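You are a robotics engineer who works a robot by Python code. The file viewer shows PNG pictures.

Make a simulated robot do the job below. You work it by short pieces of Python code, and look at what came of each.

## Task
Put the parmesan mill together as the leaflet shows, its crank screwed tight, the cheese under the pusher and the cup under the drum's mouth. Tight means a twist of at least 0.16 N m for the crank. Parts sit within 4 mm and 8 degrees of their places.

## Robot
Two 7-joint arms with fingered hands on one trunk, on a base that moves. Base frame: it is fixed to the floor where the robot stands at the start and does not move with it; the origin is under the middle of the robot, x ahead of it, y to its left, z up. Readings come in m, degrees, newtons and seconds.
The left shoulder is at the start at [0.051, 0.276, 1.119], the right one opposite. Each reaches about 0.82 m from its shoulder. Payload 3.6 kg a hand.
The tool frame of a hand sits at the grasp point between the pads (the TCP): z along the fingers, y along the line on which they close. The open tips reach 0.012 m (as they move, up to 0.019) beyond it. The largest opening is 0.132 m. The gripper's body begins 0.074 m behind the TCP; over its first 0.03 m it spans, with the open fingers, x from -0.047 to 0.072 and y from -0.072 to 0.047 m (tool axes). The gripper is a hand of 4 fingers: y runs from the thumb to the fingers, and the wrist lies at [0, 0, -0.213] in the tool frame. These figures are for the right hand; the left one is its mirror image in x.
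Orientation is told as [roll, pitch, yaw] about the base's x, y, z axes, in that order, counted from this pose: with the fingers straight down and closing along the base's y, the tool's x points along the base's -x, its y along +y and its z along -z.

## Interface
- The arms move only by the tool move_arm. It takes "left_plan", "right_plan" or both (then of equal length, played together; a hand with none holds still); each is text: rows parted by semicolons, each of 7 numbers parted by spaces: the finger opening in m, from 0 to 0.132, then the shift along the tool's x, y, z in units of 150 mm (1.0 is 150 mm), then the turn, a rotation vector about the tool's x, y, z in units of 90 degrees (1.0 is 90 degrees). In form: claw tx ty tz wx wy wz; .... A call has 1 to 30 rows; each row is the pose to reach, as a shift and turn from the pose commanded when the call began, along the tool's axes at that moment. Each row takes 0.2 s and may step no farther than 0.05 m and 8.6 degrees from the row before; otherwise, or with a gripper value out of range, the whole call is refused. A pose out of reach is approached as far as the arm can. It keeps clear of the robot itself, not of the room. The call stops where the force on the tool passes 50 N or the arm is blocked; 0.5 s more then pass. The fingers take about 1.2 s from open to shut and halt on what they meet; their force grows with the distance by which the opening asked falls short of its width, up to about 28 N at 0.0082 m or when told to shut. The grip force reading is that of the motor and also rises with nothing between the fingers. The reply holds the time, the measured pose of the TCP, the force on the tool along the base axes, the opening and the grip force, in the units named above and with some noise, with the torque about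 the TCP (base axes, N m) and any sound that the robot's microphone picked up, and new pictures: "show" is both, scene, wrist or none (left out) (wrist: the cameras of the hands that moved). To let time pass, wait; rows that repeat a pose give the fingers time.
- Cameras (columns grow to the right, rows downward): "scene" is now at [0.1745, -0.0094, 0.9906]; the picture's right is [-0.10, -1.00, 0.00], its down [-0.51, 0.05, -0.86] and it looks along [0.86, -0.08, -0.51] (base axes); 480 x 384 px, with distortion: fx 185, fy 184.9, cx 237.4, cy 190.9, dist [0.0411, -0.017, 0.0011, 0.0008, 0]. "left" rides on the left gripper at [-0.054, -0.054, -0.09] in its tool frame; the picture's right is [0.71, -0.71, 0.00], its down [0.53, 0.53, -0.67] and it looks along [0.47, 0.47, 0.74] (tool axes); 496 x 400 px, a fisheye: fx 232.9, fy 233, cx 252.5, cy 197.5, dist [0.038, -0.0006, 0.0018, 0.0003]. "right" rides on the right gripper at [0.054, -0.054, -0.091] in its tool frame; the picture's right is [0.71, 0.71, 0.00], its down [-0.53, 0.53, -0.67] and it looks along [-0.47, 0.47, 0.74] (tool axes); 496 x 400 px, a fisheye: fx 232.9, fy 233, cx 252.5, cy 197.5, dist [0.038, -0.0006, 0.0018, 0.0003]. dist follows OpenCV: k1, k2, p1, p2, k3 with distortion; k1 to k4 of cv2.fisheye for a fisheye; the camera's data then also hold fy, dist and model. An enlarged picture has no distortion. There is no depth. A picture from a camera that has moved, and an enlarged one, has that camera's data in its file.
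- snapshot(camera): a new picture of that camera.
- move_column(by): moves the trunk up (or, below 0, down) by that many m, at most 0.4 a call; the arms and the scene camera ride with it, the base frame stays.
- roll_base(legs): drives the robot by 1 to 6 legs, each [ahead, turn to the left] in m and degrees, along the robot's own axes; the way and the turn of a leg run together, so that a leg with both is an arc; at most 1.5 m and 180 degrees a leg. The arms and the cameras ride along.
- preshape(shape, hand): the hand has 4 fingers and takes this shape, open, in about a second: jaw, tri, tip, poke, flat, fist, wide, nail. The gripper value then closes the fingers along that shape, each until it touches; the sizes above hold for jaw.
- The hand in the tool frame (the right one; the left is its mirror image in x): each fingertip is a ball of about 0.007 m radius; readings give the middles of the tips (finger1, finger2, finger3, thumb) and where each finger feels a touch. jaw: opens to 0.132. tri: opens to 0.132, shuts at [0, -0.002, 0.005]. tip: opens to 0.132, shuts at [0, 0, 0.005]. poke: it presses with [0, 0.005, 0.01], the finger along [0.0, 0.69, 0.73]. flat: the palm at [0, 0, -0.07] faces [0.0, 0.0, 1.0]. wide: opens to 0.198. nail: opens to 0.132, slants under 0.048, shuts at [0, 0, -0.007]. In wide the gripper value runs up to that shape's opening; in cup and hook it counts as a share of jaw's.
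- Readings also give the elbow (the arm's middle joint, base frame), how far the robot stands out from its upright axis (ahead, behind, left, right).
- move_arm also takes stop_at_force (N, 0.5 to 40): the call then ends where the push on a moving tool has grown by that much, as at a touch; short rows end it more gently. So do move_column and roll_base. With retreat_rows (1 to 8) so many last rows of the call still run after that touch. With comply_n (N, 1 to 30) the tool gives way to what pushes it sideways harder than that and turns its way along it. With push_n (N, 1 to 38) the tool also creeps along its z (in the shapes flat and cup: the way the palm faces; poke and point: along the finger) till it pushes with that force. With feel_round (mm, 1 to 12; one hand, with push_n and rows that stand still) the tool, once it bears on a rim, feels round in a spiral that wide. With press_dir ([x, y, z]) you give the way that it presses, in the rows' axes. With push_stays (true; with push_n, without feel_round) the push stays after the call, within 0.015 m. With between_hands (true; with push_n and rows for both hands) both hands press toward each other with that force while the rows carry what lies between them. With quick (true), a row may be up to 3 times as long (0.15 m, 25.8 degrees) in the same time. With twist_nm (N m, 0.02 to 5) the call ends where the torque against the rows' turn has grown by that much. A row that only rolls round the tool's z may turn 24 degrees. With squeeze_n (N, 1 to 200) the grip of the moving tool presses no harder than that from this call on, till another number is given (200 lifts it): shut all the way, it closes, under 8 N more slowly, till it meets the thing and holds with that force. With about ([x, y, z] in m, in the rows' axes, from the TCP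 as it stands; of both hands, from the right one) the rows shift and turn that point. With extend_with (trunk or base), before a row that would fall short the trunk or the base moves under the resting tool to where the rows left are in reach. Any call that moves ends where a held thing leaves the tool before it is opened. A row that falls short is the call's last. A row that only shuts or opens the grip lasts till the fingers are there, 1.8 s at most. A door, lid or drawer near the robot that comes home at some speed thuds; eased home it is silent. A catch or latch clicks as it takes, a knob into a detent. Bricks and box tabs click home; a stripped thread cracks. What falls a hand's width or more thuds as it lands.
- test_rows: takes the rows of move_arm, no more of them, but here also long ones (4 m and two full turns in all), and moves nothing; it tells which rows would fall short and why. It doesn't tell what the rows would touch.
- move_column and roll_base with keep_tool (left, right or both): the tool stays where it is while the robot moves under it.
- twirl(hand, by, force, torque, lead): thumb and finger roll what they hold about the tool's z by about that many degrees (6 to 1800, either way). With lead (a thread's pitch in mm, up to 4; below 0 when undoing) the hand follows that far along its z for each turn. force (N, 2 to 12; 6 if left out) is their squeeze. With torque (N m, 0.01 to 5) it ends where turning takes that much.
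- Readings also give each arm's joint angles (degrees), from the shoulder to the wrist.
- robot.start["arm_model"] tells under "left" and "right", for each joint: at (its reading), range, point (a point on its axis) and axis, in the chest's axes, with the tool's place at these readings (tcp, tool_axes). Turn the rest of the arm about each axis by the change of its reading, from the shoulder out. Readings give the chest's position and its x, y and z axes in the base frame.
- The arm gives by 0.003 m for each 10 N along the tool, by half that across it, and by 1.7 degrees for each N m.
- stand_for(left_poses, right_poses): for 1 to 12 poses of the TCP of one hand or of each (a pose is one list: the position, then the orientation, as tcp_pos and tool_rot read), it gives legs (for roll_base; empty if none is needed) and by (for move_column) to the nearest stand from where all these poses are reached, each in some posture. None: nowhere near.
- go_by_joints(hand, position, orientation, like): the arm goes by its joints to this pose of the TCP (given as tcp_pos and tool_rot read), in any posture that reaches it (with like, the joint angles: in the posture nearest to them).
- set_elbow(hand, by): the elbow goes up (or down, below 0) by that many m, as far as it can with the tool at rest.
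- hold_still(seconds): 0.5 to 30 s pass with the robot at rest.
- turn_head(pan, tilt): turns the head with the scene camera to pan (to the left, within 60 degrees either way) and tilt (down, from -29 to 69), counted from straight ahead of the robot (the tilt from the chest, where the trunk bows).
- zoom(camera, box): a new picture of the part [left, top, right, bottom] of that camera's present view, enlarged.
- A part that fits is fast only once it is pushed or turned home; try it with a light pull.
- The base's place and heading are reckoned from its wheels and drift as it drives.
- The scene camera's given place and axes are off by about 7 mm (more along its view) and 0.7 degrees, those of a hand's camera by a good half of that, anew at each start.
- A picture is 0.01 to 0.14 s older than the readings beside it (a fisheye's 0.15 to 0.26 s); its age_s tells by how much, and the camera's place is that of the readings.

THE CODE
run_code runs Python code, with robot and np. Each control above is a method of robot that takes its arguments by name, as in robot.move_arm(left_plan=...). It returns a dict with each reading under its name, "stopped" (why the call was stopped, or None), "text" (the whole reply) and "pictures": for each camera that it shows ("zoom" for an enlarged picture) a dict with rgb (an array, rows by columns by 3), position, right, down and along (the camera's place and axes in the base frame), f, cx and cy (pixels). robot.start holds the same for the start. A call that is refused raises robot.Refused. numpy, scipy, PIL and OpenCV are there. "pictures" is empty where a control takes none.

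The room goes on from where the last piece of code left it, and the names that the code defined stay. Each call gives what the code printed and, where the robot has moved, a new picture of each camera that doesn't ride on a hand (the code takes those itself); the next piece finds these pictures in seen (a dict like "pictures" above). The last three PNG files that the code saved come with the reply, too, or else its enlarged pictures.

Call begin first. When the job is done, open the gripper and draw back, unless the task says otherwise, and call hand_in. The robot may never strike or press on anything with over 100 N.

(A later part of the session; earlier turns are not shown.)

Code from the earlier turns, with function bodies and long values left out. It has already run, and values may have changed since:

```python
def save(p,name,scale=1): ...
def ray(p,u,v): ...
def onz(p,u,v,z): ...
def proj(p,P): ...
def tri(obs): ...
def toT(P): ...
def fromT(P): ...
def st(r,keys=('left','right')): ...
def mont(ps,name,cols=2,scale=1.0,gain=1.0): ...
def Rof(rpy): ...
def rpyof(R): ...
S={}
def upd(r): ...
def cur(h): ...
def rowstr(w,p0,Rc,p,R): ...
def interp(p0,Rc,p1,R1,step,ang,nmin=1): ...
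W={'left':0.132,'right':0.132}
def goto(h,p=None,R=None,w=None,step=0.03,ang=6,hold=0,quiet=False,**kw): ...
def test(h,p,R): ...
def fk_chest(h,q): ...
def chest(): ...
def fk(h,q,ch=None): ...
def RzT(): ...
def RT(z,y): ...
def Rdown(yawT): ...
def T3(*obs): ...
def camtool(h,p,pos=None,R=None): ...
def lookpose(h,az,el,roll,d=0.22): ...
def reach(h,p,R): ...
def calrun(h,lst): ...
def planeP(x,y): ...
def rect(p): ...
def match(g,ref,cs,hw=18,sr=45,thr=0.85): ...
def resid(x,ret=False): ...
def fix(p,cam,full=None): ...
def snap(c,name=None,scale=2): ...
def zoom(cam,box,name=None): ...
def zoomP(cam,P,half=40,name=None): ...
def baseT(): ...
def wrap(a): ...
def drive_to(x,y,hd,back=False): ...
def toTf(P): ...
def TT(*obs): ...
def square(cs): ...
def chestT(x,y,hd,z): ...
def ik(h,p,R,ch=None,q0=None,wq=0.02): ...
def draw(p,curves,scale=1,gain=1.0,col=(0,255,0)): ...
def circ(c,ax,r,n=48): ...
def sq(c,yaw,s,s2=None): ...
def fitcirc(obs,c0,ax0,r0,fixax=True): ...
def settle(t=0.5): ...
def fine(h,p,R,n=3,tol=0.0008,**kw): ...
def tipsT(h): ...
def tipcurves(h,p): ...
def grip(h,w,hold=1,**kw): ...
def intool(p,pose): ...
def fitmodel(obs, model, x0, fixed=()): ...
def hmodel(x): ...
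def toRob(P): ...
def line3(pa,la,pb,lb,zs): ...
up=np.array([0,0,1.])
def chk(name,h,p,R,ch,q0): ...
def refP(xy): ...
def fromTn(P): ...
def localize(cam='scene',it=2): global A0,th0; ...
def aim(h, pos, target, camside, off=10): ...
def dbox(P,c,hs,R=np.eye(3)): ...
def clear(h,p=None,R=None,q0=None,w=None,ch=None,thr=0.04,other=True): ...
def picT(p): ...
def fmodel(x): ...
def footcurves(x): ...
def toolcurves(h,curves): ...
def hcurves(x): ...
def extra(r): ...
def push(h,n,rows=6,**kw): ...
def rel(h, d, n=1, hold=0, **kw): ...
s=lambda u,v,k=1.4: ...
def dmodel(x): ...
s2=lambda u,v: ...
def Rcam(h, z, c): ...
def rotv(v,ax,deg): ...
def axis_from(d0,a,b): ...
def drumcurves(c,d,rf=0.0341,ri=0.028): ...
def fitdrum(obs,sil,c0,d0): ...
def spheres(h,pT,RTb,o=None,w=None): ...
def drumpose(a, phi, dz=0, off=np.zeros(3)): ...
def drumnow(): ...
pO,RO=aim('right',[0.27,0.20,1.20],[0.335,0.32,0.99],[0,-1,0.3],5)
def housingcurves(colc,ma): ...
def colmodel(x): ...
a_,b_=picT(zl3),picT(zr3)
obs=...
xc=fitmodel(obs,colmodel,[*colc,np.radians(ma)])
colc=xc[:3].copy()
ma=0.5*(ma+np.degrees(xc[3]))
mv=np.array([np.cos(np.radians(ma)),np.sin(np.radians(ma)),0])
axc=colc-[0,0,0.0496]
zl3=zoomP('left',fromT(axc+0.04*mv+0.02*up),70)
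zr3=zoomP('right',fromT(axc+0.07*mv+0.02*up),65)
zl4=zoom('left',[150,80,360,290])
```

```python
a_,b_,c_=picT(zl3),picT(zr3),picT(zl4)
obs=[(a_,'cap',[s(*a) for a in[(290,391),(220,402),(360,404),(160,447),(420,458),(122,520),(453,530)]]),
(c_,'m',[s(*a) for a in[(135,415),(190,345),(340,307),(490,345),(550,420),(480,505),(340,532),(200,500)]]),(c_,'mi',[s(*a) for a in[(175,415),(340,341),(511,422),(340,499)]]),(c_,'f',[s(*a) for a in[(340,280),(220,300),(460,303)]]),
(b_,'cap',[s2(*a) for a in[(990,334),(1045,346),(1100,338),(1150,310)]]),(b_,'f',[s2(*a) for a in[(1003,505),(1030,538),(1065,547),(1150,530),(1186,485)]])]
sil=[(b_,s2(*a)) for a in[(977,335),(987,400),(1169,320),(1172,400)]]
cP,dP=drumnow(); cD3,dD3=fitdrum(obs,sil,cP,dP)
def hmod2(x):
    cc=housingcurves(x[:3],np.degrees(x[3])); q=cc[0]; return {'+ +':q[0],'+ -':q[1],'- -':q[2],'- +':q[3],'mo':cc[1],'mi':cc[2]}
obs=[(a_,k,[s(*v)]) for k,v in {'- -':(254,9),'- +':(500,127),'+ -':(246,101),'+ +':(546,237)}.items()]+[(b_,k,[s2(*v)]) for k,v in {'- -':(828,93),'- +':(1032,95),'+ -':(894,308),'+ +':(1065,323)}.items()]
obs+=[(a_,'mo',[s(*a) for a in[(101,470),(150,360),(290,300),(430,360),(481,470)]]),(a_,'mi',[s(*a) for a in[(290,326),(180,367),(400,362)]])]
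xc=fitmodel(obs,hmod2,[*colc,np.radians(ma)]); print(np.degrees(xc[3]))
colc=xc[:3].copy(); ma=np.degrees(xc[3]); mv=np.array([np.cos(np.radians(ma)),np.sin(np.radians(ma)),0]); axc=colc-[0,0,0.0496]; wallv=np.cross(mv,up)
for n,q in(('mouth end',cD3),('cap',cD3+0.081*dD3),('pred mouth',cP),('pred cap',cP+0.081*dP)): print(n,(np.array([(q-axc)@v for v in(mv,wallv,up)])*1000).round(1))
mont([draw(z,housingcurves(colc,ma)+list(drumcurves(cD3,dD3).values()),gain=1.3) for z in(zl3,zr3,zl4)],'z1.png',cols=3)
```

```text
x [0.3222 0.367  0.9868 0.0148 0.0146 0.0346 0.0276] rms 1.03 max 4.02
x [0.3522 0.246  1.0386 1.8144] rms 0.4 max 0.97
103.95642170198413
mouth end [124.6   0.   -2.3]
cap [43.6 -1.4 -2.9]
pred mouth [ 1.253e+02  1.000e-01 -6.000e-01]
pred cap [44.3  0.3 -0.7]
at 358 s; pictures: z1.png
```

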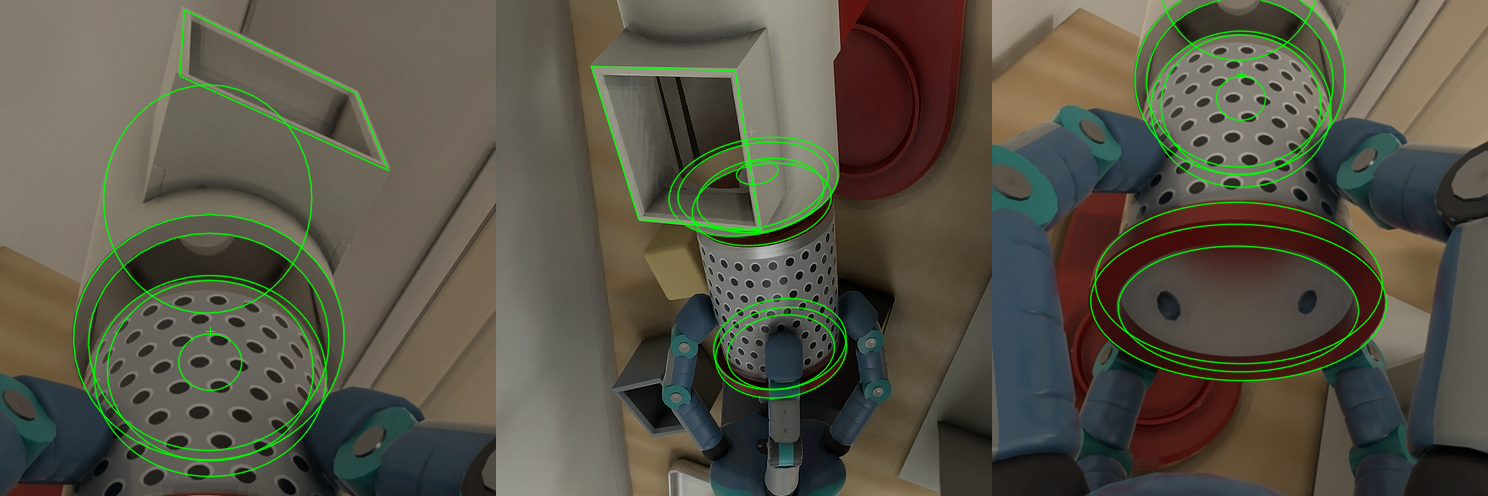

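```python
pL_,RL_=cur('left'); RLT=RzT().T@RL_
cDt=RLT.T@(cD3-toTf(pL_)); dDt=RLT.T@dD3
fine('left',*drumpose(0.123,20,0.0),stop_at_force=3)
def apos(q): return (np.array([(q-axc)@v for v in(mv,wallv,up)])*1000).round(1)
for k in range(4):
    r=rel('left',-mv*0.010,4,hold=2,stop_at_force=4); print('  ',apos(drumnow()[0]))
    if r['stopped']: break
clear('left')
zl3=zoomP('left',fromT(axc+0.05*mv+0.02*up),90); zr3=zoomP('right',fromT(axc+0.04*mv+0.02*up),65)
mont([zl3,zr3],'z1.png',scale=1.4,gain=1.4)
```

```text
left at [0.3283 0.3477 0.991 ] err mm [0.2 0.7 1.2] deg [-0.17 -0.13 -0.16] F [0.0, -0.11, -0.97]
left [0.3309 0.3384 0.9914] F [-1.8  1.3 -0.9] T [ 0.01  0.02 -0.03] w 0.0544 None []
   [113.9   0.6   1.6]
left [0.3304 0.3366 0.9907] F [-2.3  1.9  0.3] T [ 0.02  0.   -0.04] w 0.055 stopped in row 3 (left hand): the force on the tool changed by as much as was asked; the commanded pose now lies on the row's line, as far along as the tool got []
   [112.3  -0.2   0.8]
left [ 46.  51. -69.  97. -55.  -8. -84.] e 0.0 elbow [0.248 0.812 1.128] ['box:finger 18']
at 365 s; pictures: scene, z1.png
```

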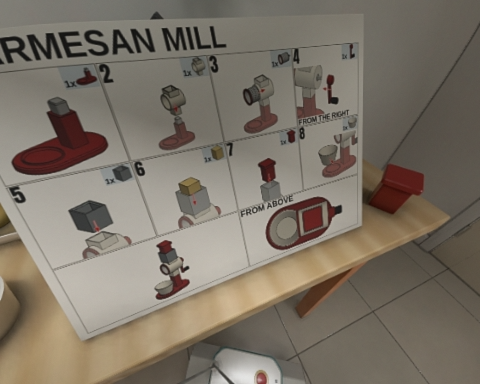

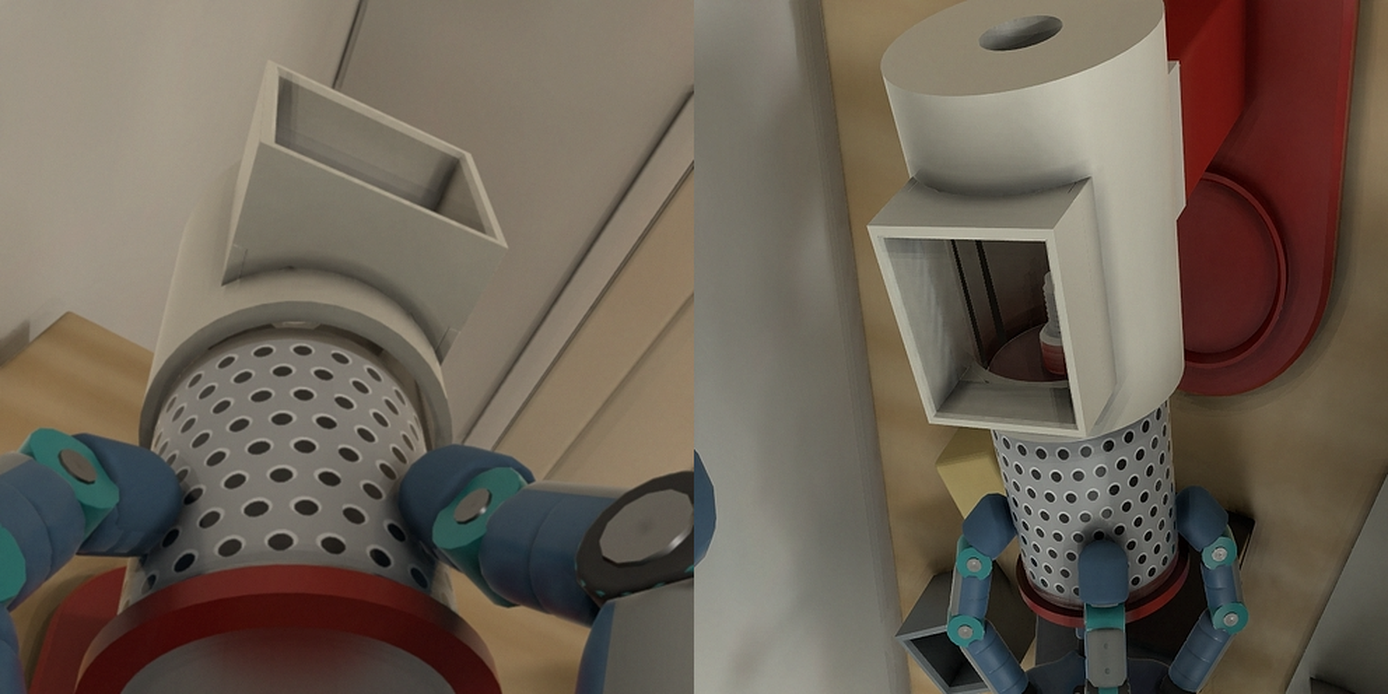

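```python
def FT(h,r): return np.array(r.get(h+'_mean force') or r[h+'_contact_force'])@RzT()
def relq(h,d,n=1,hold=3,rot=None,about=None,**kw):
    p,R=cur(h); t=R.T@(RzT()@np.array(d,float))/0.15
    rv=np.zeros(3) if rot is None else R.T@(RzT()@np.array(rot,float))/90
    rows=[f'{W[h]} '+' '.join(f'{x:.5f}' for x in np.r_[t,rv]*k/n) for k in list(range(1,n+1))+[n]*hold]
    if about is not None: kw['about']=[float(x) for x in R.T@(fromT(about)-p)]
    return upd(robot.move_arm(**{h+'_plan':'; '.join(rows)},**kw))
B=np.stack([mv,wallv,up]); F0=np.array([0,0,-0.9])
r=settle(0.6); F=B@(FT('left',r)-F0); print(F.round(1))
for k in range(16):
    lat=np.clip(F[1:]*0.0004,-0.001,0.001)
    ax=-0.003 if F[0]<4 else 0
    r=relq('left',ax*mv+lat[0]*wallv+lat[1]*up,1,hold=3)
    F=B@(FT('left',r)-F0); a=apos(drumnow()[0]); print(a,F.round(1),(B@(np.array(r['left_wrist_torque'])@RzT())).round(2),r['stopped'],extra(r))
    if a[0]<86 or F[0]>9 or r['stopped']: break
clear('left')
zl3=zoomP('left',fromT(axc+0.05*mv+0.02*up),100); zr3=zoomP('right',fromT(axc+0.04*mv+0.02*up),65)
mont([zl3,zr3],'z1.png',scale=1.4,gain=1.4)
```

```text
[ 2.5 -1.7  1.7]
[ 1.124e+02  2.000e-01 -1.000e-01] [ 6.2 -2.9  2.6] [ 0.01  0.04 -0.01] None []
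[112.3   0.2   0.4] [ 4.8 -2.3  0.6] [0.02 0.07 0.01] None []
[ 1.12e+02 -1.00e-01  2.90e+00] [ 4.3 -1.1  0.2] [0.04 0.07 0.09] None []
[ 1.119e+02 -1.000e-01  2.900e+00] [ 4.3 -1.3  0.4] [0.03 0.1  0.03] None []
[112.   -0.6   2.9] [ 3.1 -0.2 -0.1] [0.01 0.1  0.07] None []
[106.7  -1.2   3.9] [0.  0.3 0. ] [ 0.    0.01 -0.03] None []
[103.6  -2.2   3. ] [ 0.1  0.2 -0.2] [0.   0.04 0.03] None []
[100.   -2.1   3.5] [-0.   0.3 -0. ] [ 0.03  0.05 -0.02] None []
[96.1 -1.   3.3] [-0.2  0.  -0.6] [-0.02  0.02  0.  ] None []
[94.6 -1.5  2.2] [ 0.  -0.2 -0.6] [ 0.01  0.04 -0.02] None []
[91.2 -1.4  3.9] [ 0.4  0.3 -0.4] [-0.01  0.05  0.  ] None []
[88.7 -2.5  2.5] [-0.2 -0.3 -0. ] [ 0.04  0.01 -0.03] None []
[85.3 -0.8  1.8] [-0.  -0.   0.1] [-0.01  0.02  0.  ] None []
left [ 50.  47. -71.  92. -54.  -9. -84.] e 0.0 elbow [0.254 0.785 1.131] ['leaf:fore 36', 'box:palm 25']
at 379 s; pictures: scene, z1.png
```

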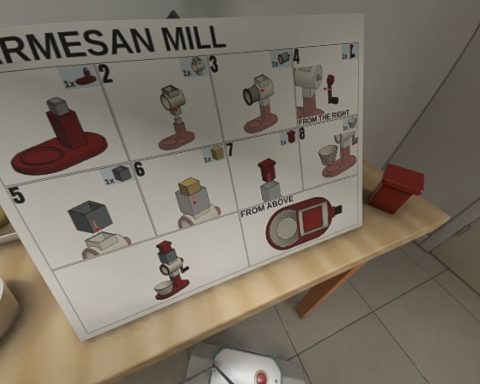

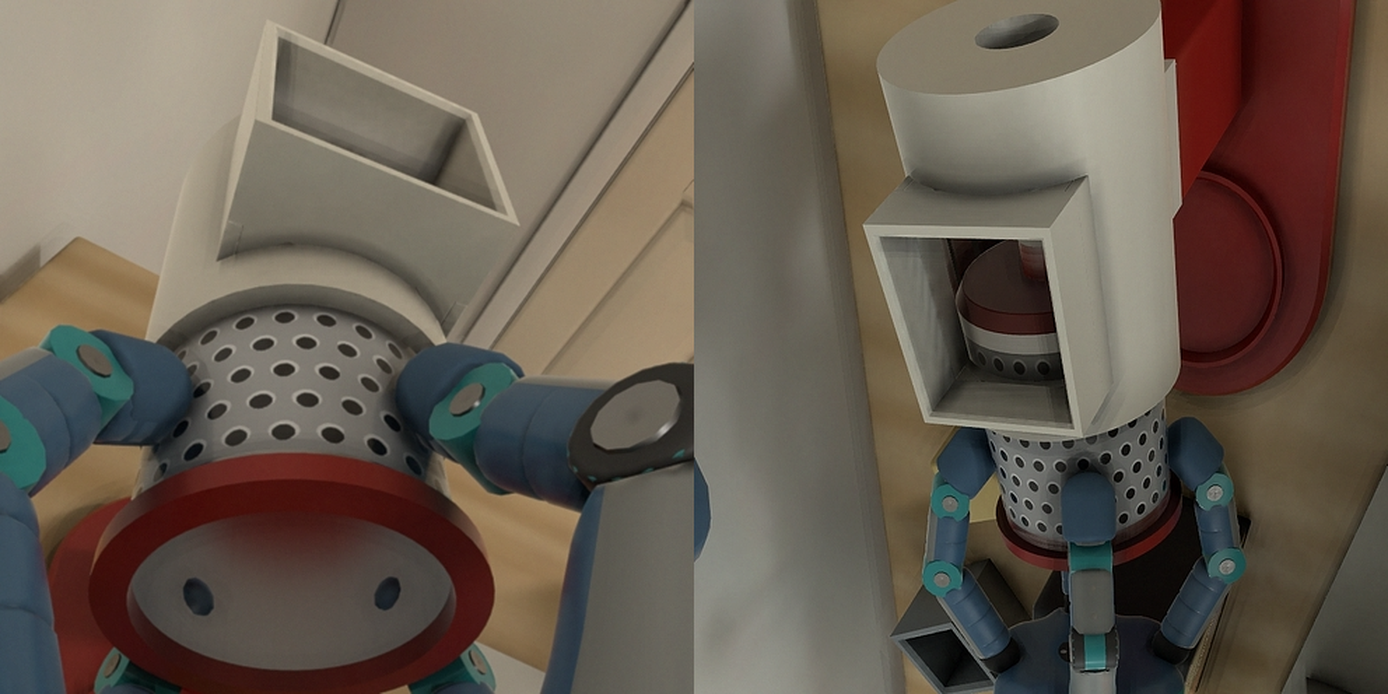

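```python
r=relq('left',-0.0055*mv-0.0007*up,3,hold=3,stop_at_force=3); print(apos(drumnow()[0]),(B@(FT('left',r)-F0)).round(1),r['stopped'])
grip('left',0.066,3); grip('left',0.082,2)
zr3=zoomP('right',fromT(axc+0.05*mv+0.02*up),65)
p,R=cur('left')
r=goto('left',p+RzT()@(0.042*mv+0.004*up),R,step=0.006,stop_at_force=2.5); clear('left'); settle()
zl3=zoomP('left',fromT(axc+0.07*mv),100); zr4=zoomP('right',fromT(axc+0.06*mv+0.02*up),65)
mont([zl3,zr4],'z1.png',scale=1.4,gain=1.4)
```

```text
[80.1 -1.2  2. ] [ 0.2 -0.1 -0.1] None
left w 0.0645 gf 0.1 F [0.4, 0.5, 0.9] None [[-0.0384, -0.0001, 0.0049], [0.0002, 0.039, 0.0054], [0.0378, 0.0, 0.0052], [-0.0005, -0.0388, 0.0047]] []
left w 0.0804 gf 0.0 F [0.1, -0.3, 0.5] None [[-0.0473, -0.0007, 0.0053], [0.0002, 0.0468, 0.0047], [0.0469, 0.0004, 0.0049], [-0.0005, -0.0472, 0.0045]] []
t=385.0 stopped=None base=[0.2959, 0.5434, -61.4]
 left: pos=[0.6638, 0.1172, 0.9974] rot=[-76.7, -24.2, -24.2] F=[0.1, -0.8, -0.2] T=[0.03, -0.02, -0.01] w=0.0804 gf=0.0 q=[46.9, 53.7, -70.4, 99.6, -53.7, -10.2, -84.0]
left [ 47.  53. -70.  99. -54. -10. -84.] e 0.0 elbow [0.25  0.82  1.139] ['leaf:fore 38', 'box:finger 20']
at 386 s; pictures: scene, z1.png
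```

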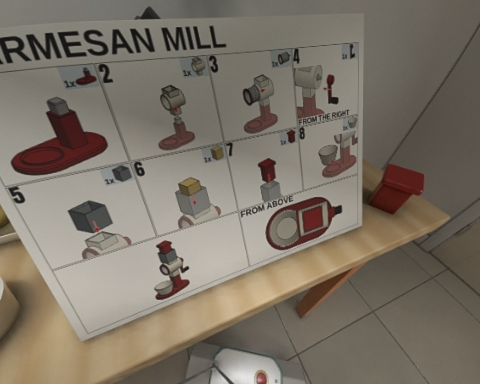

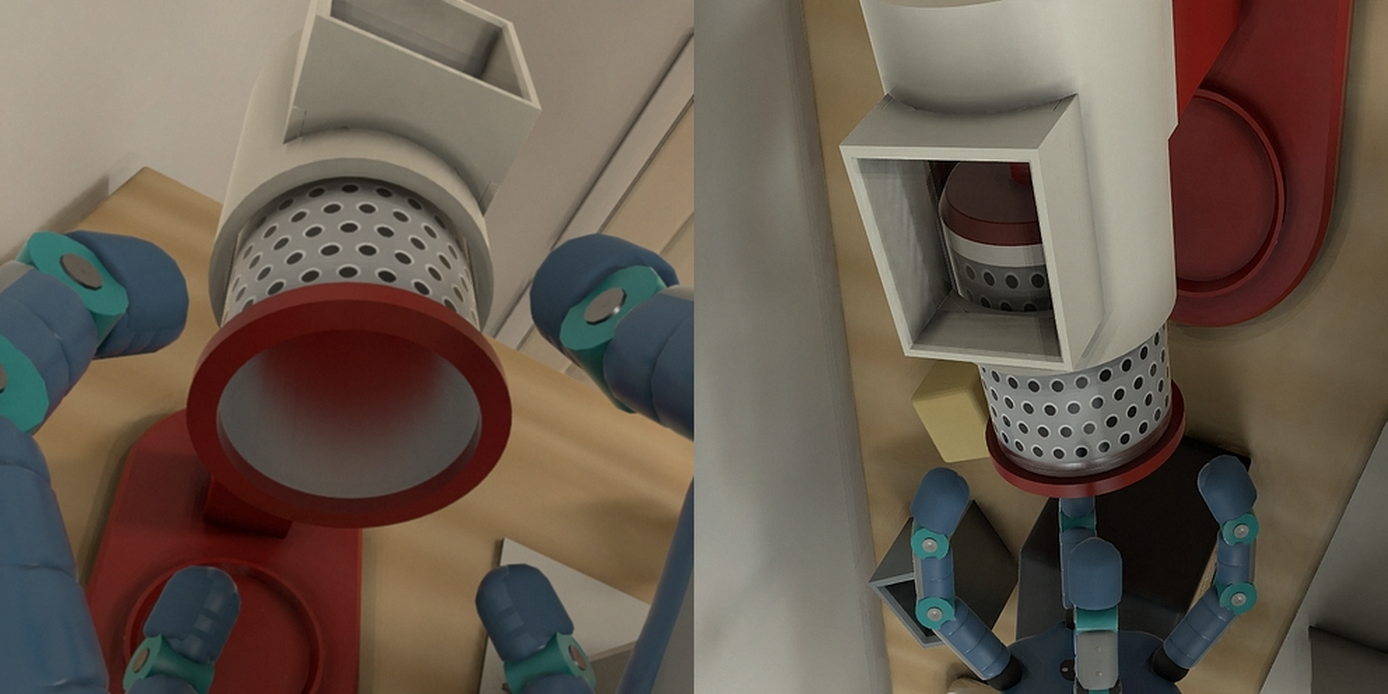

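```python
a_,b_=picT(zl3),picT(zr4)
obs=[(a_,'m',[s(*a) for a in[(186,415),(240,335),(350,307),(460,335),(512,415),(460,497),(350,528),(240,497)]]),(a_,'mi',[s(*a) for a in[(216,418),(350,328),(483,418),(350,499)]]),(a_,'f',[s(*a) for a in[(350,282)]]),
(b_,'f',[s2(*a) for a in[(986,445),(1020,478),(1080,485),(1150,465),(1185,415)]]),(b_,'cap',[s2(*a) for a in[(945,228),(985,245),(1035,244)]])]
cD4,dD4=fitdrum(obs,[],axc+0.08*mv,-mv); print(apos(cD4),apos(cD4+0.081*dD4))
def pushpose(a,tilt=8,phi=20,off=np.zeros(3)):
    c=up*np.cos(np.radians(phi))+wallv*np.sin(np.radians(phi)); t=np.radians(tilt)
    z=-mv*np.cos(t)-c*np.sin(t)
    return fromT(axc+a*mv+off-0.005*z),Rcam('left',z,c)     # a: place of the tips' centre
for a in (0.097,0.075,0.052): clear('left',*pushpose(a),w=0.048)
```

```text
x [ 0.3312  0.3268  0.9877  0.0047 -0.0504  0.0341  0.0274] rms 0.75 max 2.43
[83.4 -0.9 -1.4] [2.5 0.7 2.4]
left [ 44.  51. -69.  96. -84. -13. -57.] e 0.1 elbow [0.243 0.818 1.122] ['box:finger 9']
left [ 45.  48. -69.  92. -84. -12. -57.] e 0.1 elbow [0.245 0.798 1.117] ['box:palm 10']
left [ 49.  45. -71.  88. -85. -12. -55.] e 0.1 elbow [0.249 0.775 1.119] ['leaf:fore 37', 'box:palm 18']
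at 386 s; pictures: none, as the robot has not moved
```

```python
off=np.array([0,0,-0.0005])-0.0008*wallv
goto('left',*pushpose(0.103,10,20,off),step=0.005,ang=2,stop_at_force=2.5)
grip('left',0.048,2)
fine('left',*pushpose(0.100,9.5,20,off),stop_at_force=2.5); clear('left')
r=settle(1); F0=FT('left',r); print(F0)
def tipc(): p,R=cur('left'); return toTf(p+0.005*R[:,2])
for k in range(8):
    r=relq('left',-0.004*mv,2,hold=2)
    F=B@(FT('left',r)-F0); print(apos(tipc()),F.round(1),r['stopped'],extra(r),r.get('left_touch'))
    if F[0]>4 or r['stopped']: break
zl3=zoomP('left',fromT(axc+0.06*mv),100); zr4=zoomP('right',fromT(axc+0.04*mv+0.02*up),65)
mont([zl3,zr4],'z1.png',scale=1.4,gain=1.4)
```

```text
t=386.4 stopped=None base=[0.2959, 0.5434, -61.4]
 left: pos=[0.664, 0.1226, 0.9896] rot=[-79.5, -24.2, -24.0] F=[0.9, 0.1, -0.5] T=[0.03, 0.04, 0.0] w=0.0804 gf=0.1 q=[36.5, 49.7, -57.8, 97.9, -63.4, -2.9, -83.0]
left w 0.0471 gf 0.1 F [0.6, -0.3, -0.1] None [[-0.0275, 0.0002, 0.0039], [0.0002, 0.0281, 0.0042], [0.0283, -0.0008, 0.0041], [-0.0005, -0.0289, 0.0058]] []
left at [0.327  0.348  0.9878] err mm [ 0.6  0.3 -1.5] deg [ 0.51  0.28 -0.13] F [0.27, -0.26, -0.2]
left [ 36.  48. -57.  96. -64.  -2. -83.] e 0.0 elbow [0.222 0.828 1.092] ['box:finger 9']
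[ 0.00254091 -0.04464912  0.31      ]
[95.5 -0.8 -0.6] [-0.1 -0.4 -0.3] None [] None
[90.9 -1.4 -0.8] [ 0.4 -0.6 -0.3] None [] None
[89.1  0.1 -0.3] [ 0.4  0.3 -0.3] None [] None
[85.4  0.7  0. ] [ 0.3 -0.3 -0.2] None [] None
[79.6 -0.7  0. ] [-0.1 -0.3 -0.2] None [] None
[75.7 -0.7 -0.3] [ 0.9 -0.1 -0.6] None [] None
[71.2 -1.1 -1.4] [ 0.1 -0.4 -0.4] None [] None
[67.9 -0.9 -0.5] [ 0.5  0.  -0.5] None [] None
at 400 s; pictures: scene, z1.png
```

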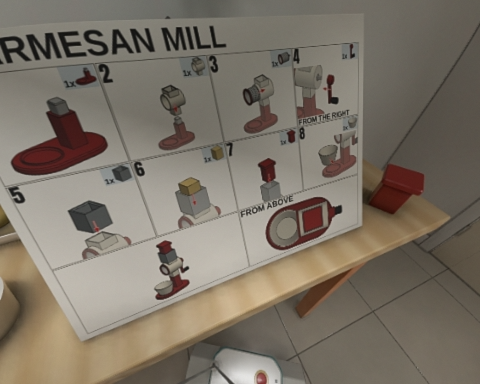

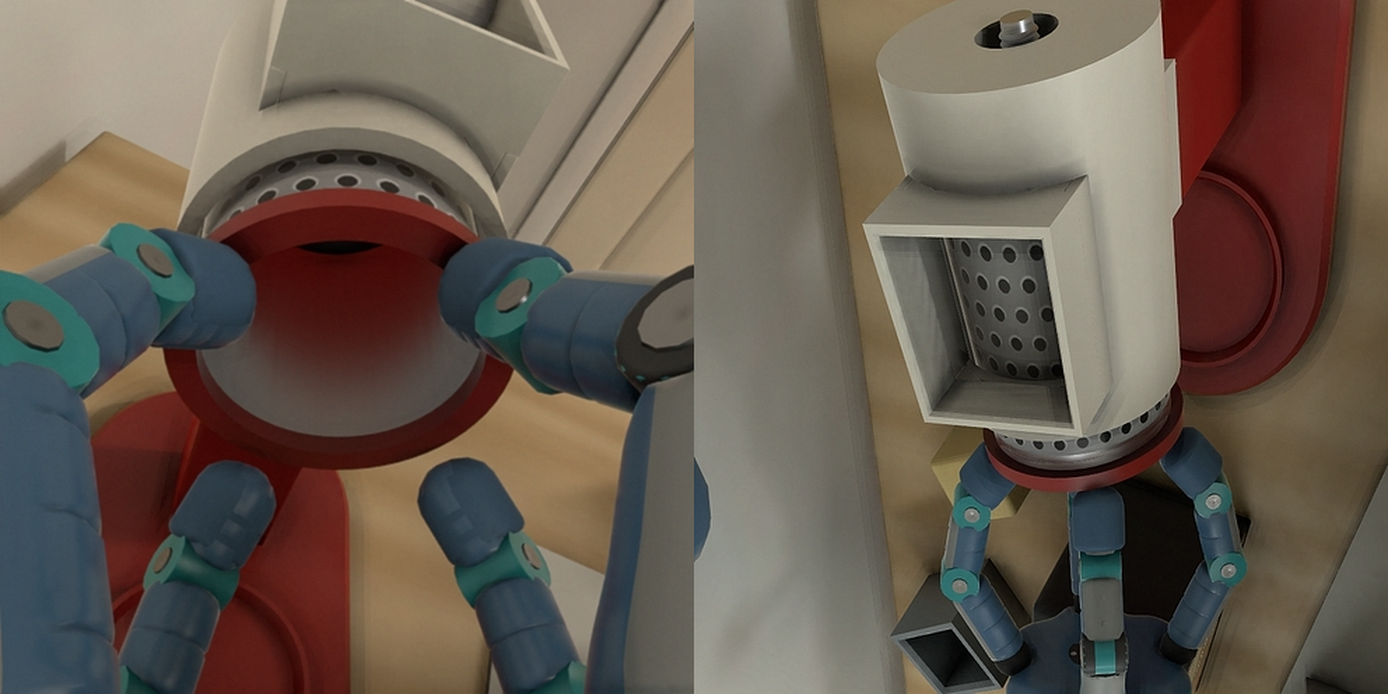

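```python
r=relq('left',np.zeros(3),2,hold=1,rot=np.cross(pushpose(0,9.5)[1][:,2]@RzT(),pushpose(0,6.5)[1][:,2]@RzT())*57.3); clear('left')
for k in range(10):
    r=relq('left',-0.0025*mv,1,hold=3)
    F=B@(FT('left',r)-F0); print(apos(tipc()),F.round(1),r['stopped'],extra(r),r.get('left_touch'))
    if F[0]>7 or r['stopped'] or extra(r): break
clear('left')
zl3=zoomP('left',fromT(axc+0.05*mv),100); zr4=zoomP('right',fromT(axc+0.0*mv+0.02*up),65)
mont([zl3,zr4],'z1.png',scale=1.4,gain=1.4)
```

```text
left [ 34.  39. -50.  90. -68.   1. -86.] e 0.0 elbow [0.206 0.796 1.06 ] ['leaf:fore 39', 'box:palm 8']
[65.9  0.5 -0. ] [ 0.   0.1 -0.2] None [] None
[63.2 -0.3 -1.6] [ 0.2  0.3 -0.3] None [] None
[61.3  0.2 -1.6] [ 0.7 -0.2 -0.4] None [] None
[58.9 -0.5 -1.2] [ 0.4  0.3 -0.2] None [] None
[56.3 -1.5 -1. ] [ 0.2  0.  -0.4] None [] None
[53.3  0.  -2.7] [ 0.6 -0.  -0.3] None [] [None, None, None, [-0.0042, -0.0324, 0.0126]]
[52.4 -0.5 -0.4] [4.2 0.5 0.1] None [] [[-0.0301, -0.0038, 0.0119], None, None, [-0.0049, -0.0334, 0.0125]]
[48.  -0.2 -1.9] [ 2.2 -0.2  0.1] None ['heard: pop'] [[-0.03, 0.0036, 0.0129], None, None, [-0.0039, -0.0326, 0.0132]]
left [ 35.  36. -49.  86. -69.   3. -86.] e 0.0 elbow [0.206 0.776 1.056] ['leaf:fore 34', 'strut:fore 40', 'box:wrist 15']
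at 408 s; pictures: scene, z1.png
```

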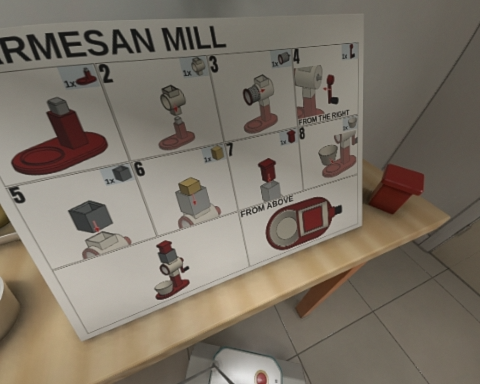

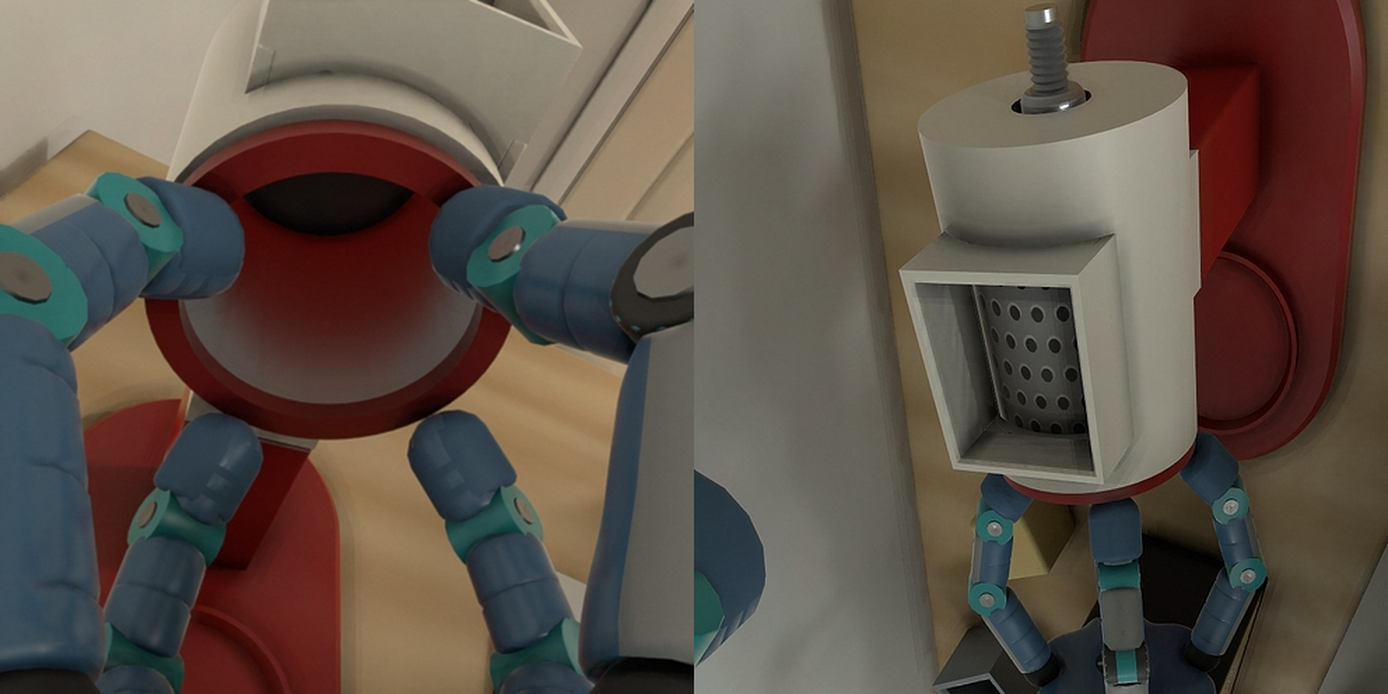

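```python
for k in range(3):
    r=relq('left',-0.0015*mv,1,hold=3)
    F=B@(FT('left',r)-F0); print(apos(tipc()),F.round(1),r['stopped'],extra(r),r.get('left_touch'))
    if F[0]>7: break
zA=zoomP('right',fromT(axc+0.0*mv+0.02*up),65)
for k in range(2):
    r=relq('left',np.zeros(3),2,hold=3,rot=4*mv,about=axc+0.045*mv)
    F=B@(FT('left',r)-F0); print(apos(tipc()),F.round(1),(B@(np.array(r['left_wrist_torque'])@RzT())).round(2),r['stopped'],extra(r),r.get('left_touch'))
zB=zoomP('right',fromT(axc+0.0*mv+0.02*up),65)
r=relq('left',0.02*mv+0.005*up,4,hold=1); clear('left')
zl3=zoomP('left',fromT(axc+0.04*mv),80)
mont([zA,zB,zl3],'z1.png',cols=3,gain=1.4)
```

```text
[47.6 -0.2 -2.5] [ 2.7 -0.2  0.1] None [] [[-0.0311, 0.0046, 0.0131], None, None, [-0.0036, -0.0326, 0.0131]]
[45.4 -1.  -1.1] [2.5 0.2 0. ] None [] [[-0.0323, 0.0039, 0.0116], None, None, [-0.0043, -0.033, 0.0121]]
[44.3  0.  -0.7] [ 4.1 -0.6 -0.2] None [] [[-0.0312, 0.0031, 0.0135], None, None, [-0.004, -0.0317, 0.013]]
[43.5 -0.6 -0.4] [ 1.2 -0.6 -0.3] [-0.03 -0.03  0.05] None [] [[-0.031, -0.0016, 0.013], None, None, [-0.0036, -0.0331, 0.0132]]
[44.  -1.4  0.1] [ 0.8  0.4 -0.2] [0.   0.   0.01] None [] [None, None, None, [-0.0038, -0.0337, 0.0133]]
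left [ 34.  38. -48.  89. -65.   3. -82.] e 0.0 elbow [0.206 0.791 1.058] ['leaf:fore 39', 'box:palm 14']
at 415 s; pictures: scene, z1.png
```

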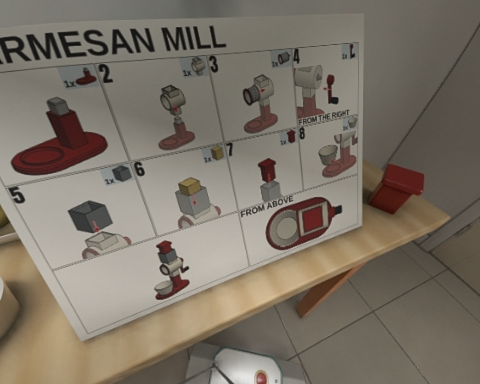

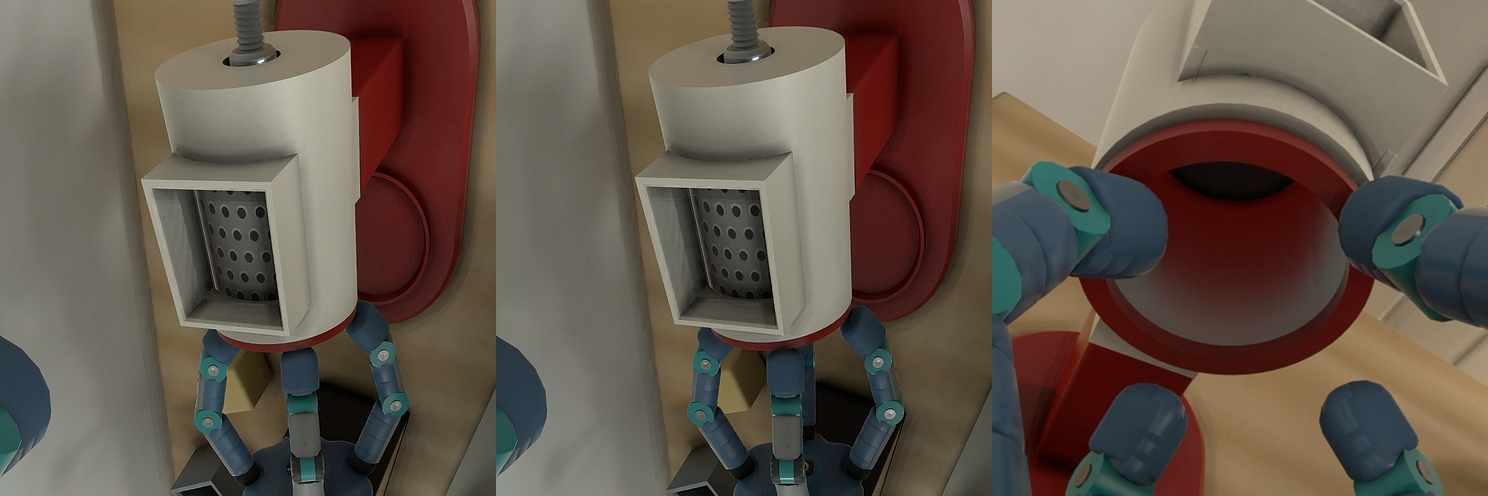

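```python
goto('left',*pushpose(0.13,13,20,0.04*up),step=0.012,ang=3); clear('left')
goto('left',*pushpose(0.17,13,20,0.15*up),step=0.02,ang=3); clear('left')
goto('left',*pushpose(0.19,13,20,0.28*up),step=0.02,ang=3); clear('left')
pO2,RO2=aim('right',[0.27,0.27,1.17],axc+0.04*mv,[-1,-0.25,0.3],0)
clear('right',pO2,RO2); ok,t=reach('right',pO2,RO2); print(t[:150])
r=upd(robot.turn_head(pan=-60,tilt=35)); settle(); ph=snap('scene','a.png')
```

```text
t=416.9 stopped=None base=[0.2959, 0.5434, -61.4]
 left: pos=[0.6727, 0.1501, 1.0291] rot=[-76.9, -23.7, -25.6] F=[0.2, -0.3, 0.1] T=[0.0, 0.01, -0.01] w=0.0485 gf=0.1 q=[47.8, 62.3, -70.7, 108.2, -54.2, -9.8, -79.9]
left [ 47.  62. -70. 108. -55. -10. -80.] e 0.0 elbow [0.251 0.854 1.17 ] ['leaf:fore 37', 'box:finger 35']
t=418.5 stopped=None base=[0.2959, 0.5434, -61.4]
 left: pos=[0.6829, 0.1853, 1.1414] rot=[-76.4, -24.2, -26.2] F=[0.3, 0.5, 0.0] T=[0.0, -0.01, 0.01] w=0.0485 gf=0.1 q=[66.8, 79.6, -80.3, 123.3, -37.6, -11.3, -81.1]
left [ 66.  79. -80. 123. -38. -11. -81.] e 0.0 elbow [0.25  0.891 1.282] []
t=420.4 stopped=None base=[0.2959, 0.5434, -61.4]
 left: pos=[0.6916, 0.2084, 1.2708] rot=[-76.9, -23.9, -26.0] F=[-0.6, 0.0, 0.6] T=[0.03, 0.02, -0.01] w=0.0485 gf=0.1 q=[99.0, 92.2, -96.5, 127.8, -19.4, -2.9, -81.1]
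left [ 99.  92. -96. 128. -19.  -3. -81.] e 0.0 elbow [0.211 0.92  1.376] []
right [ 83.  15. -42.  73.  64. -96. -28.] e 0.0 elbow [-0.041  0.129  1.247] []
every row is in reach
right fingertips at the last pose, as now bent (base frame): [[0.55, 0.133, 1.148], [0.628, 0.111, 1.181], [0.605, 0.028, 1.183]
at 423 s; pictures: scene, a.png
```

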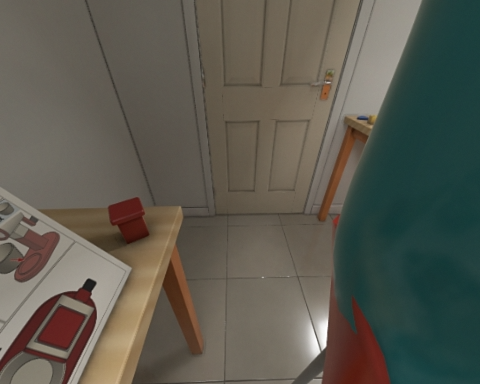

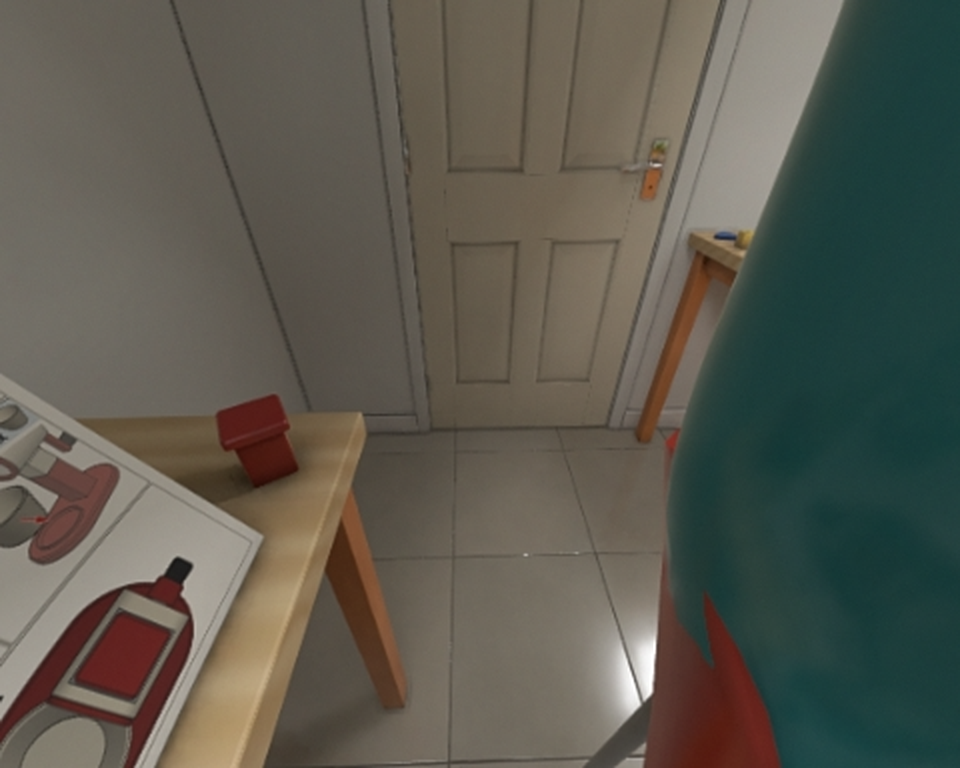

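```python
print('other table leg',toT(onz(ph,645/2,442/2,0)),'door',toT(onz(ph,520/2,428/2,0)))
goto('right',fromT([0.27,0.25,1.21]),RO2,step=0.02,ang=6); clear('right')
goto('right',fromT([0.27,0.27,1.19]),RO2,step=0.02,ang=6); settle(); clear('right')
zr4=zoomP('right',fromT(axc+0.0*mv+0.01*up),52)
mont([zr4,draw(zr4,housingcurves(colc,ma)+list(drumcurves(axc+0.0435*mv,-mv).values()))],'z1.png',scale=1.4,gain=1.4)
```

```text
other table leg [-0.91 -0.74  0.  ] door [-0.389 -0.85   0.   ]
t=425.8 stopped=None base=[0.2959, 0.5434, -61.4]
 right: pos=[0.5667, 0.0633, 1.2109] rot=[15.0, -16.3, -62.3] F=[0.3, 0.2, 0.2] T=[0.03, 0.01, 0.0] w=0.1071 gf=0.1 q=[90.1, 20.6, -47.2, 69.7, 73.2, -93.6, -28.7]
right [ 90.  21. -47.  70.  73. -93. -29.] e 0.0 elbow [-0.047  0.115  1.295] []
t=427.3 stopped=None base=[0.2959, 0.5434, -61.4]
 right: pos=[0.5766, 0.0794, 1.1897] rot=[15.7, -16.5, -62.3] F=[0.1, -1.2, -0.4] T=[-0.05, -0.02, 0.03] w=0.1071 gf=0.1 q=[87.9, 19.1, -48.2, 72.3, 71.5, -91.7, -25.8]
right [ 88.  19. -48.  72.  71. -92. -26.] e 0.0 elbow [-0.045  0.119  1.28 ] []
at 428 s; pictures: scene, z1.png
```

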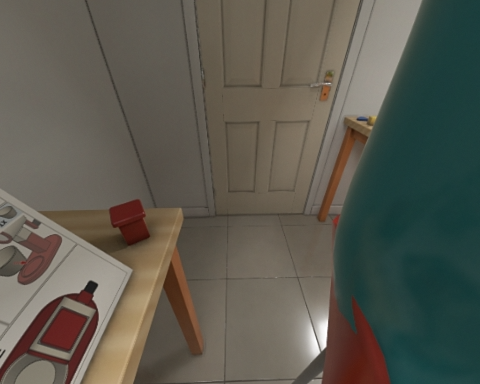

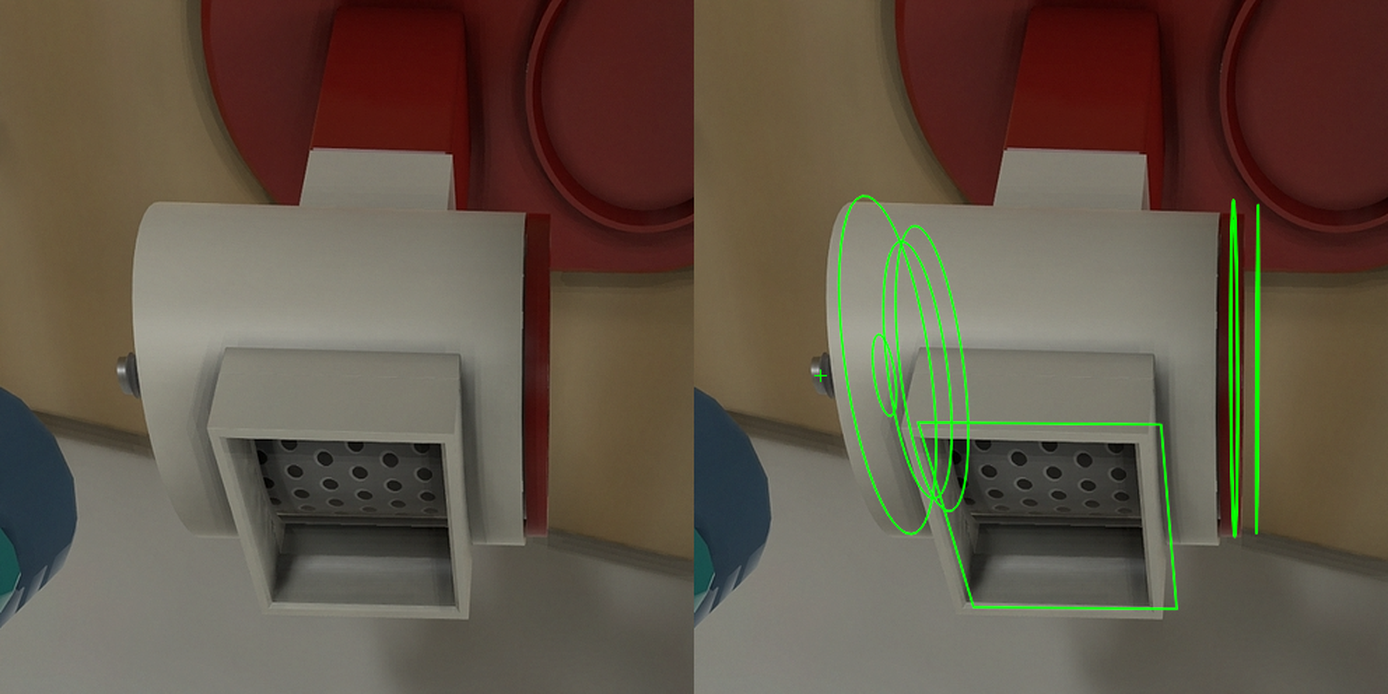

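```python
def robT(ahead,left,z):
    b=baseT(); a=np.radians(b[2]); return np.array([b[0]+ahead*np.cos(a)-left*np.sin(a),b[1]+ahead*np.sin(a)+left*np.cos(a),z])
goto('right',fromT([0.25,0.25,1.25]),RO2,step=0.03)
r=upd(robot.move_column(by=0.12)); print(r['stopped'],S['chest position'])
r=upd(robot.roll_base(legs=[[-0.21,0]])); print(r['stopped'],baseT())
goto('right',fromT(robT(0.44,-0.22,1.28)),Rdown(baseT()[2]),step=0.04,ang=8)
ok,t=reach('left',fromT(robT(0.44,0.22,1.28)),Rdown(baseT()[2])); print(t[:300])
```

```text
t=428.9 stopped=None base=[0.2959, 0.5434, -61.4]
 right: pos=[0.5501, 0.0744, 1.2501] rot=[15.1, -16.4, -62.8] F=[-0.5, -0.6, 0.3] T=[0.0, 0.0, 0.01] w=0.1071 gf=0.0 q=[92.5, 22.8, -44.4, 73.1, 75.5, -98.2, -25.9]
None [0.2926, 0.542, 1.3779]
None [ -0.385        0.641      -31.77784845]
t=435.4 stopped=None base=[0.1913, 0.7312, -61.6]
 right: pos=[0.2082, 0.2358, 1.2756] rot=[0.2, 0.3, -61.2] F=[0.8, 0.1, -0.8] T=[0.01, 0.01, 0.01] w=0.1071 gf=0.2 q=[81.8, 58.4, -59.6, 103.8, 98.5, -100.4, -26.6]
every row is in reach
left fingertips at the last pose, as now bent (base frame): [[0.608, 0.423, 1.276], [0.621, 0.465, 1.276], [0.579, 0.477, 1.276], [0.566, 0.435, 1.276]]
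at 435 s; pictures: scene
```

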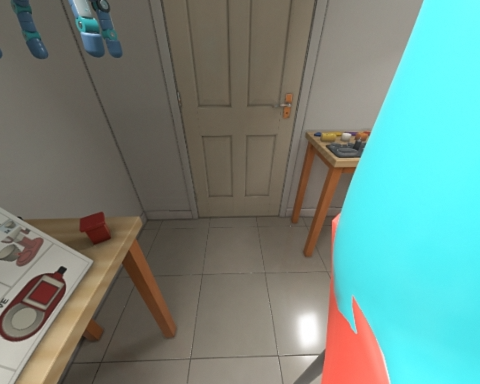

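```python
goto('left',fromT(robT(0.44,0.22,1.28)),Rdown(baseT()[2]),w=0.11,step=0.04,ang=8)
print(S['stands out'])
drive_to(-0.40,-0.27,15,back=True)
r=upd(robot.turn_head(pan=30,tilt=30)); settle(); localize()
```

```text
t=437.9 stopped=None base=[0.1914, 0.7312, -61.6]
 left: pos=[0.594, 0.4513, 1.282] rot=[0.0, -0.1, -61.6] F=[-0.7, -0.3, -0.3] T=[0.0, -0.01, 0.0] w=0.1096 gf=0.1 q=[130.9, 56.5, -126.8, 104.7, -49.9, 62.8, -42.7]
[0.516, 0.256, 0.474, 0.529]
[[0, 121.02482570160191], [-0.9130788574926045, 0], [0, -74.24697725453024]] None [-0.355      -0.285      17.62215155]
108 rms 0.16 dz 0.0001 [-0.355      -0.285      17.62215155] -> [-0.389 -0.281 16.184]
108 rms 0.14 dz 0.0001 [-0.389     -0.281     16.1843381] -> [-0.389 -0.281 16.187]
at 454 s; pictures: scene, 688_zoom.png
```

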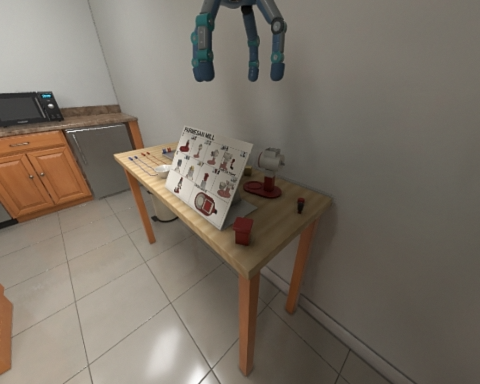

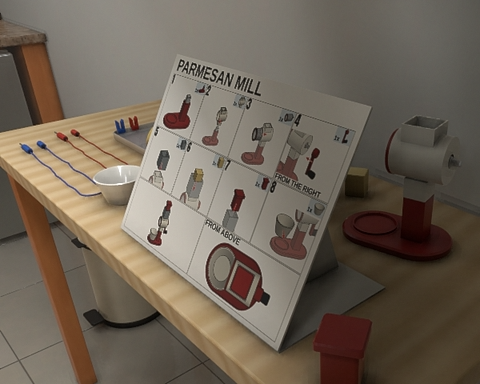

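```python
for stand in [(-0.10,-0.30,50,1.22),(-0.05,-0.31,55,1.22),(-0.03,-0.30,50,1.20)]:
    ch=chestT(*stand); print(stand)
    clear('right',fromT([0.42,0.10,0.85]),Rdown(30),w=0.04,ch=ch,q0=[50,40,-60,70,70,-70,-30])
    for q0 in ([40,30,-30,70,100,-50,0],[20,20,0,70,60,-50,0]):
        clear('right',fromT(axc-0.07*mv),Rcam('right',mv,up),w=0.03,ch=ch,q0=q0)
```

```text
(-0.1, -0.3, 50, 1.22)
right [ 76.   6. -75.  11.  86. -68. -51.] e 25.2 elbow [ 0.275 -0.182  1.148] ['table:finger -2']
right [ 44.  13. -22.  52. 120. -34.  43.] e 0.0 elbow [ 0.309 -0.294  1.022] []
right [ 43.  -2.  12.  52.  83. -50.  48.] e 0.0 elbow [ 0.251 -0.263  1.008] []
(-0.05, -0.31, 55, 1.22)
right [ 75.   5. -63.  12.  74. -74. -46.] e 2.5 elbow [ 0.314 -0.161  1.146] ['table:finger -2']
right [ 37.  20. -31.  69. 121. -20.  51.] e 0.0 elbow [ 0.376 -0.314  1.003] []
right [ 33.  -5.  10.  68.  75. -47.  57.] e 0.0 elbow [ 0.268 -0.274  0.973] []
(-0.03, -0.3, 50, 1.2)
right [ 78.   0. -64.  11.  75. -76. -45.] e 3.7 elbow [ 0.317 -0.167  1.137] ['table:finger -2']
right [ 43.  19. -39.  70. 122. -15.  54.] e 0.0 elbow [ 0.395 -0.317  0.999] []
right [ 35. -10.   7.  69.  70. -48.  61.] e 0.0 elbow [ 0.268 -0.273  0.96 ] []
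at 454 s; pictures: none, as the robot has not moved
```

```python
hdn=baseT()[2]; fwv=np.array([np.cos(np.radians(hdn)),np.sin(np.radians(hdn)),0]); lfv=np.cross(up,fwv)
for h,sg in(('right',-1),('left',1)):
    goto(h,fromT(robT(0.40,0.22*sg,1.25)),RT(fwv*0.5-up*0.87,lfv),step=0.04,ang=8,quiet=True)
    r=upd(robot.set_elbow(hand=h,by=-0.2)); print(h,S[h+'_joint angles'],toRob(S[h+'_elbow']).round(3),r['stopped'])
print(S['stands out'])
```

```text
right [52.6, 49.9, -31.5, 138.5, 59.7, -114.6, -14.9] [ 0.266 -0.47   1.296] None
left [73.6, 67.0, -55.7, 139.3, -109.8, 93.5, -4.1] [0.256 0.503 1.404] None
[0.465, 0.26, 0.57, 0.546]
at 460 s; pictures: scene
```

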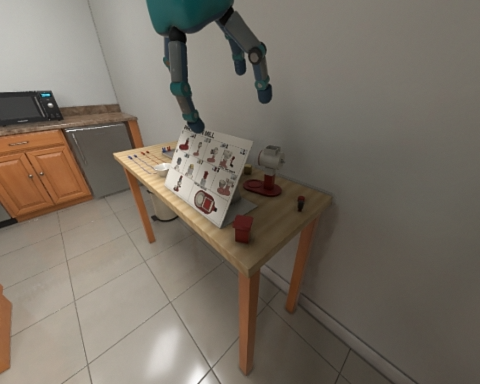

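```python
drive_to(-0.30,-0.45,32,back=True)
r=upd(robot.turn_head(pan=25,tilt=25)); settle(); localize()
```

```text
[[0, 101.58598317337123], [-0.1910026177831079, 0], [0, -85.77251177354907]] None [-0.295     -0.452     35.7865286]
108 rms 0.14 dz 0.0 [-0.295     -0.452     35.7865286] -> [-0.302 -0.453 35.394]
108 rms 0.14 dz 0.0 [-0.302      -0.453      35.39375087] -> [-0.302 -0.453 35.389]
at 472 s; pictures: scene, 700_zoom.png
```

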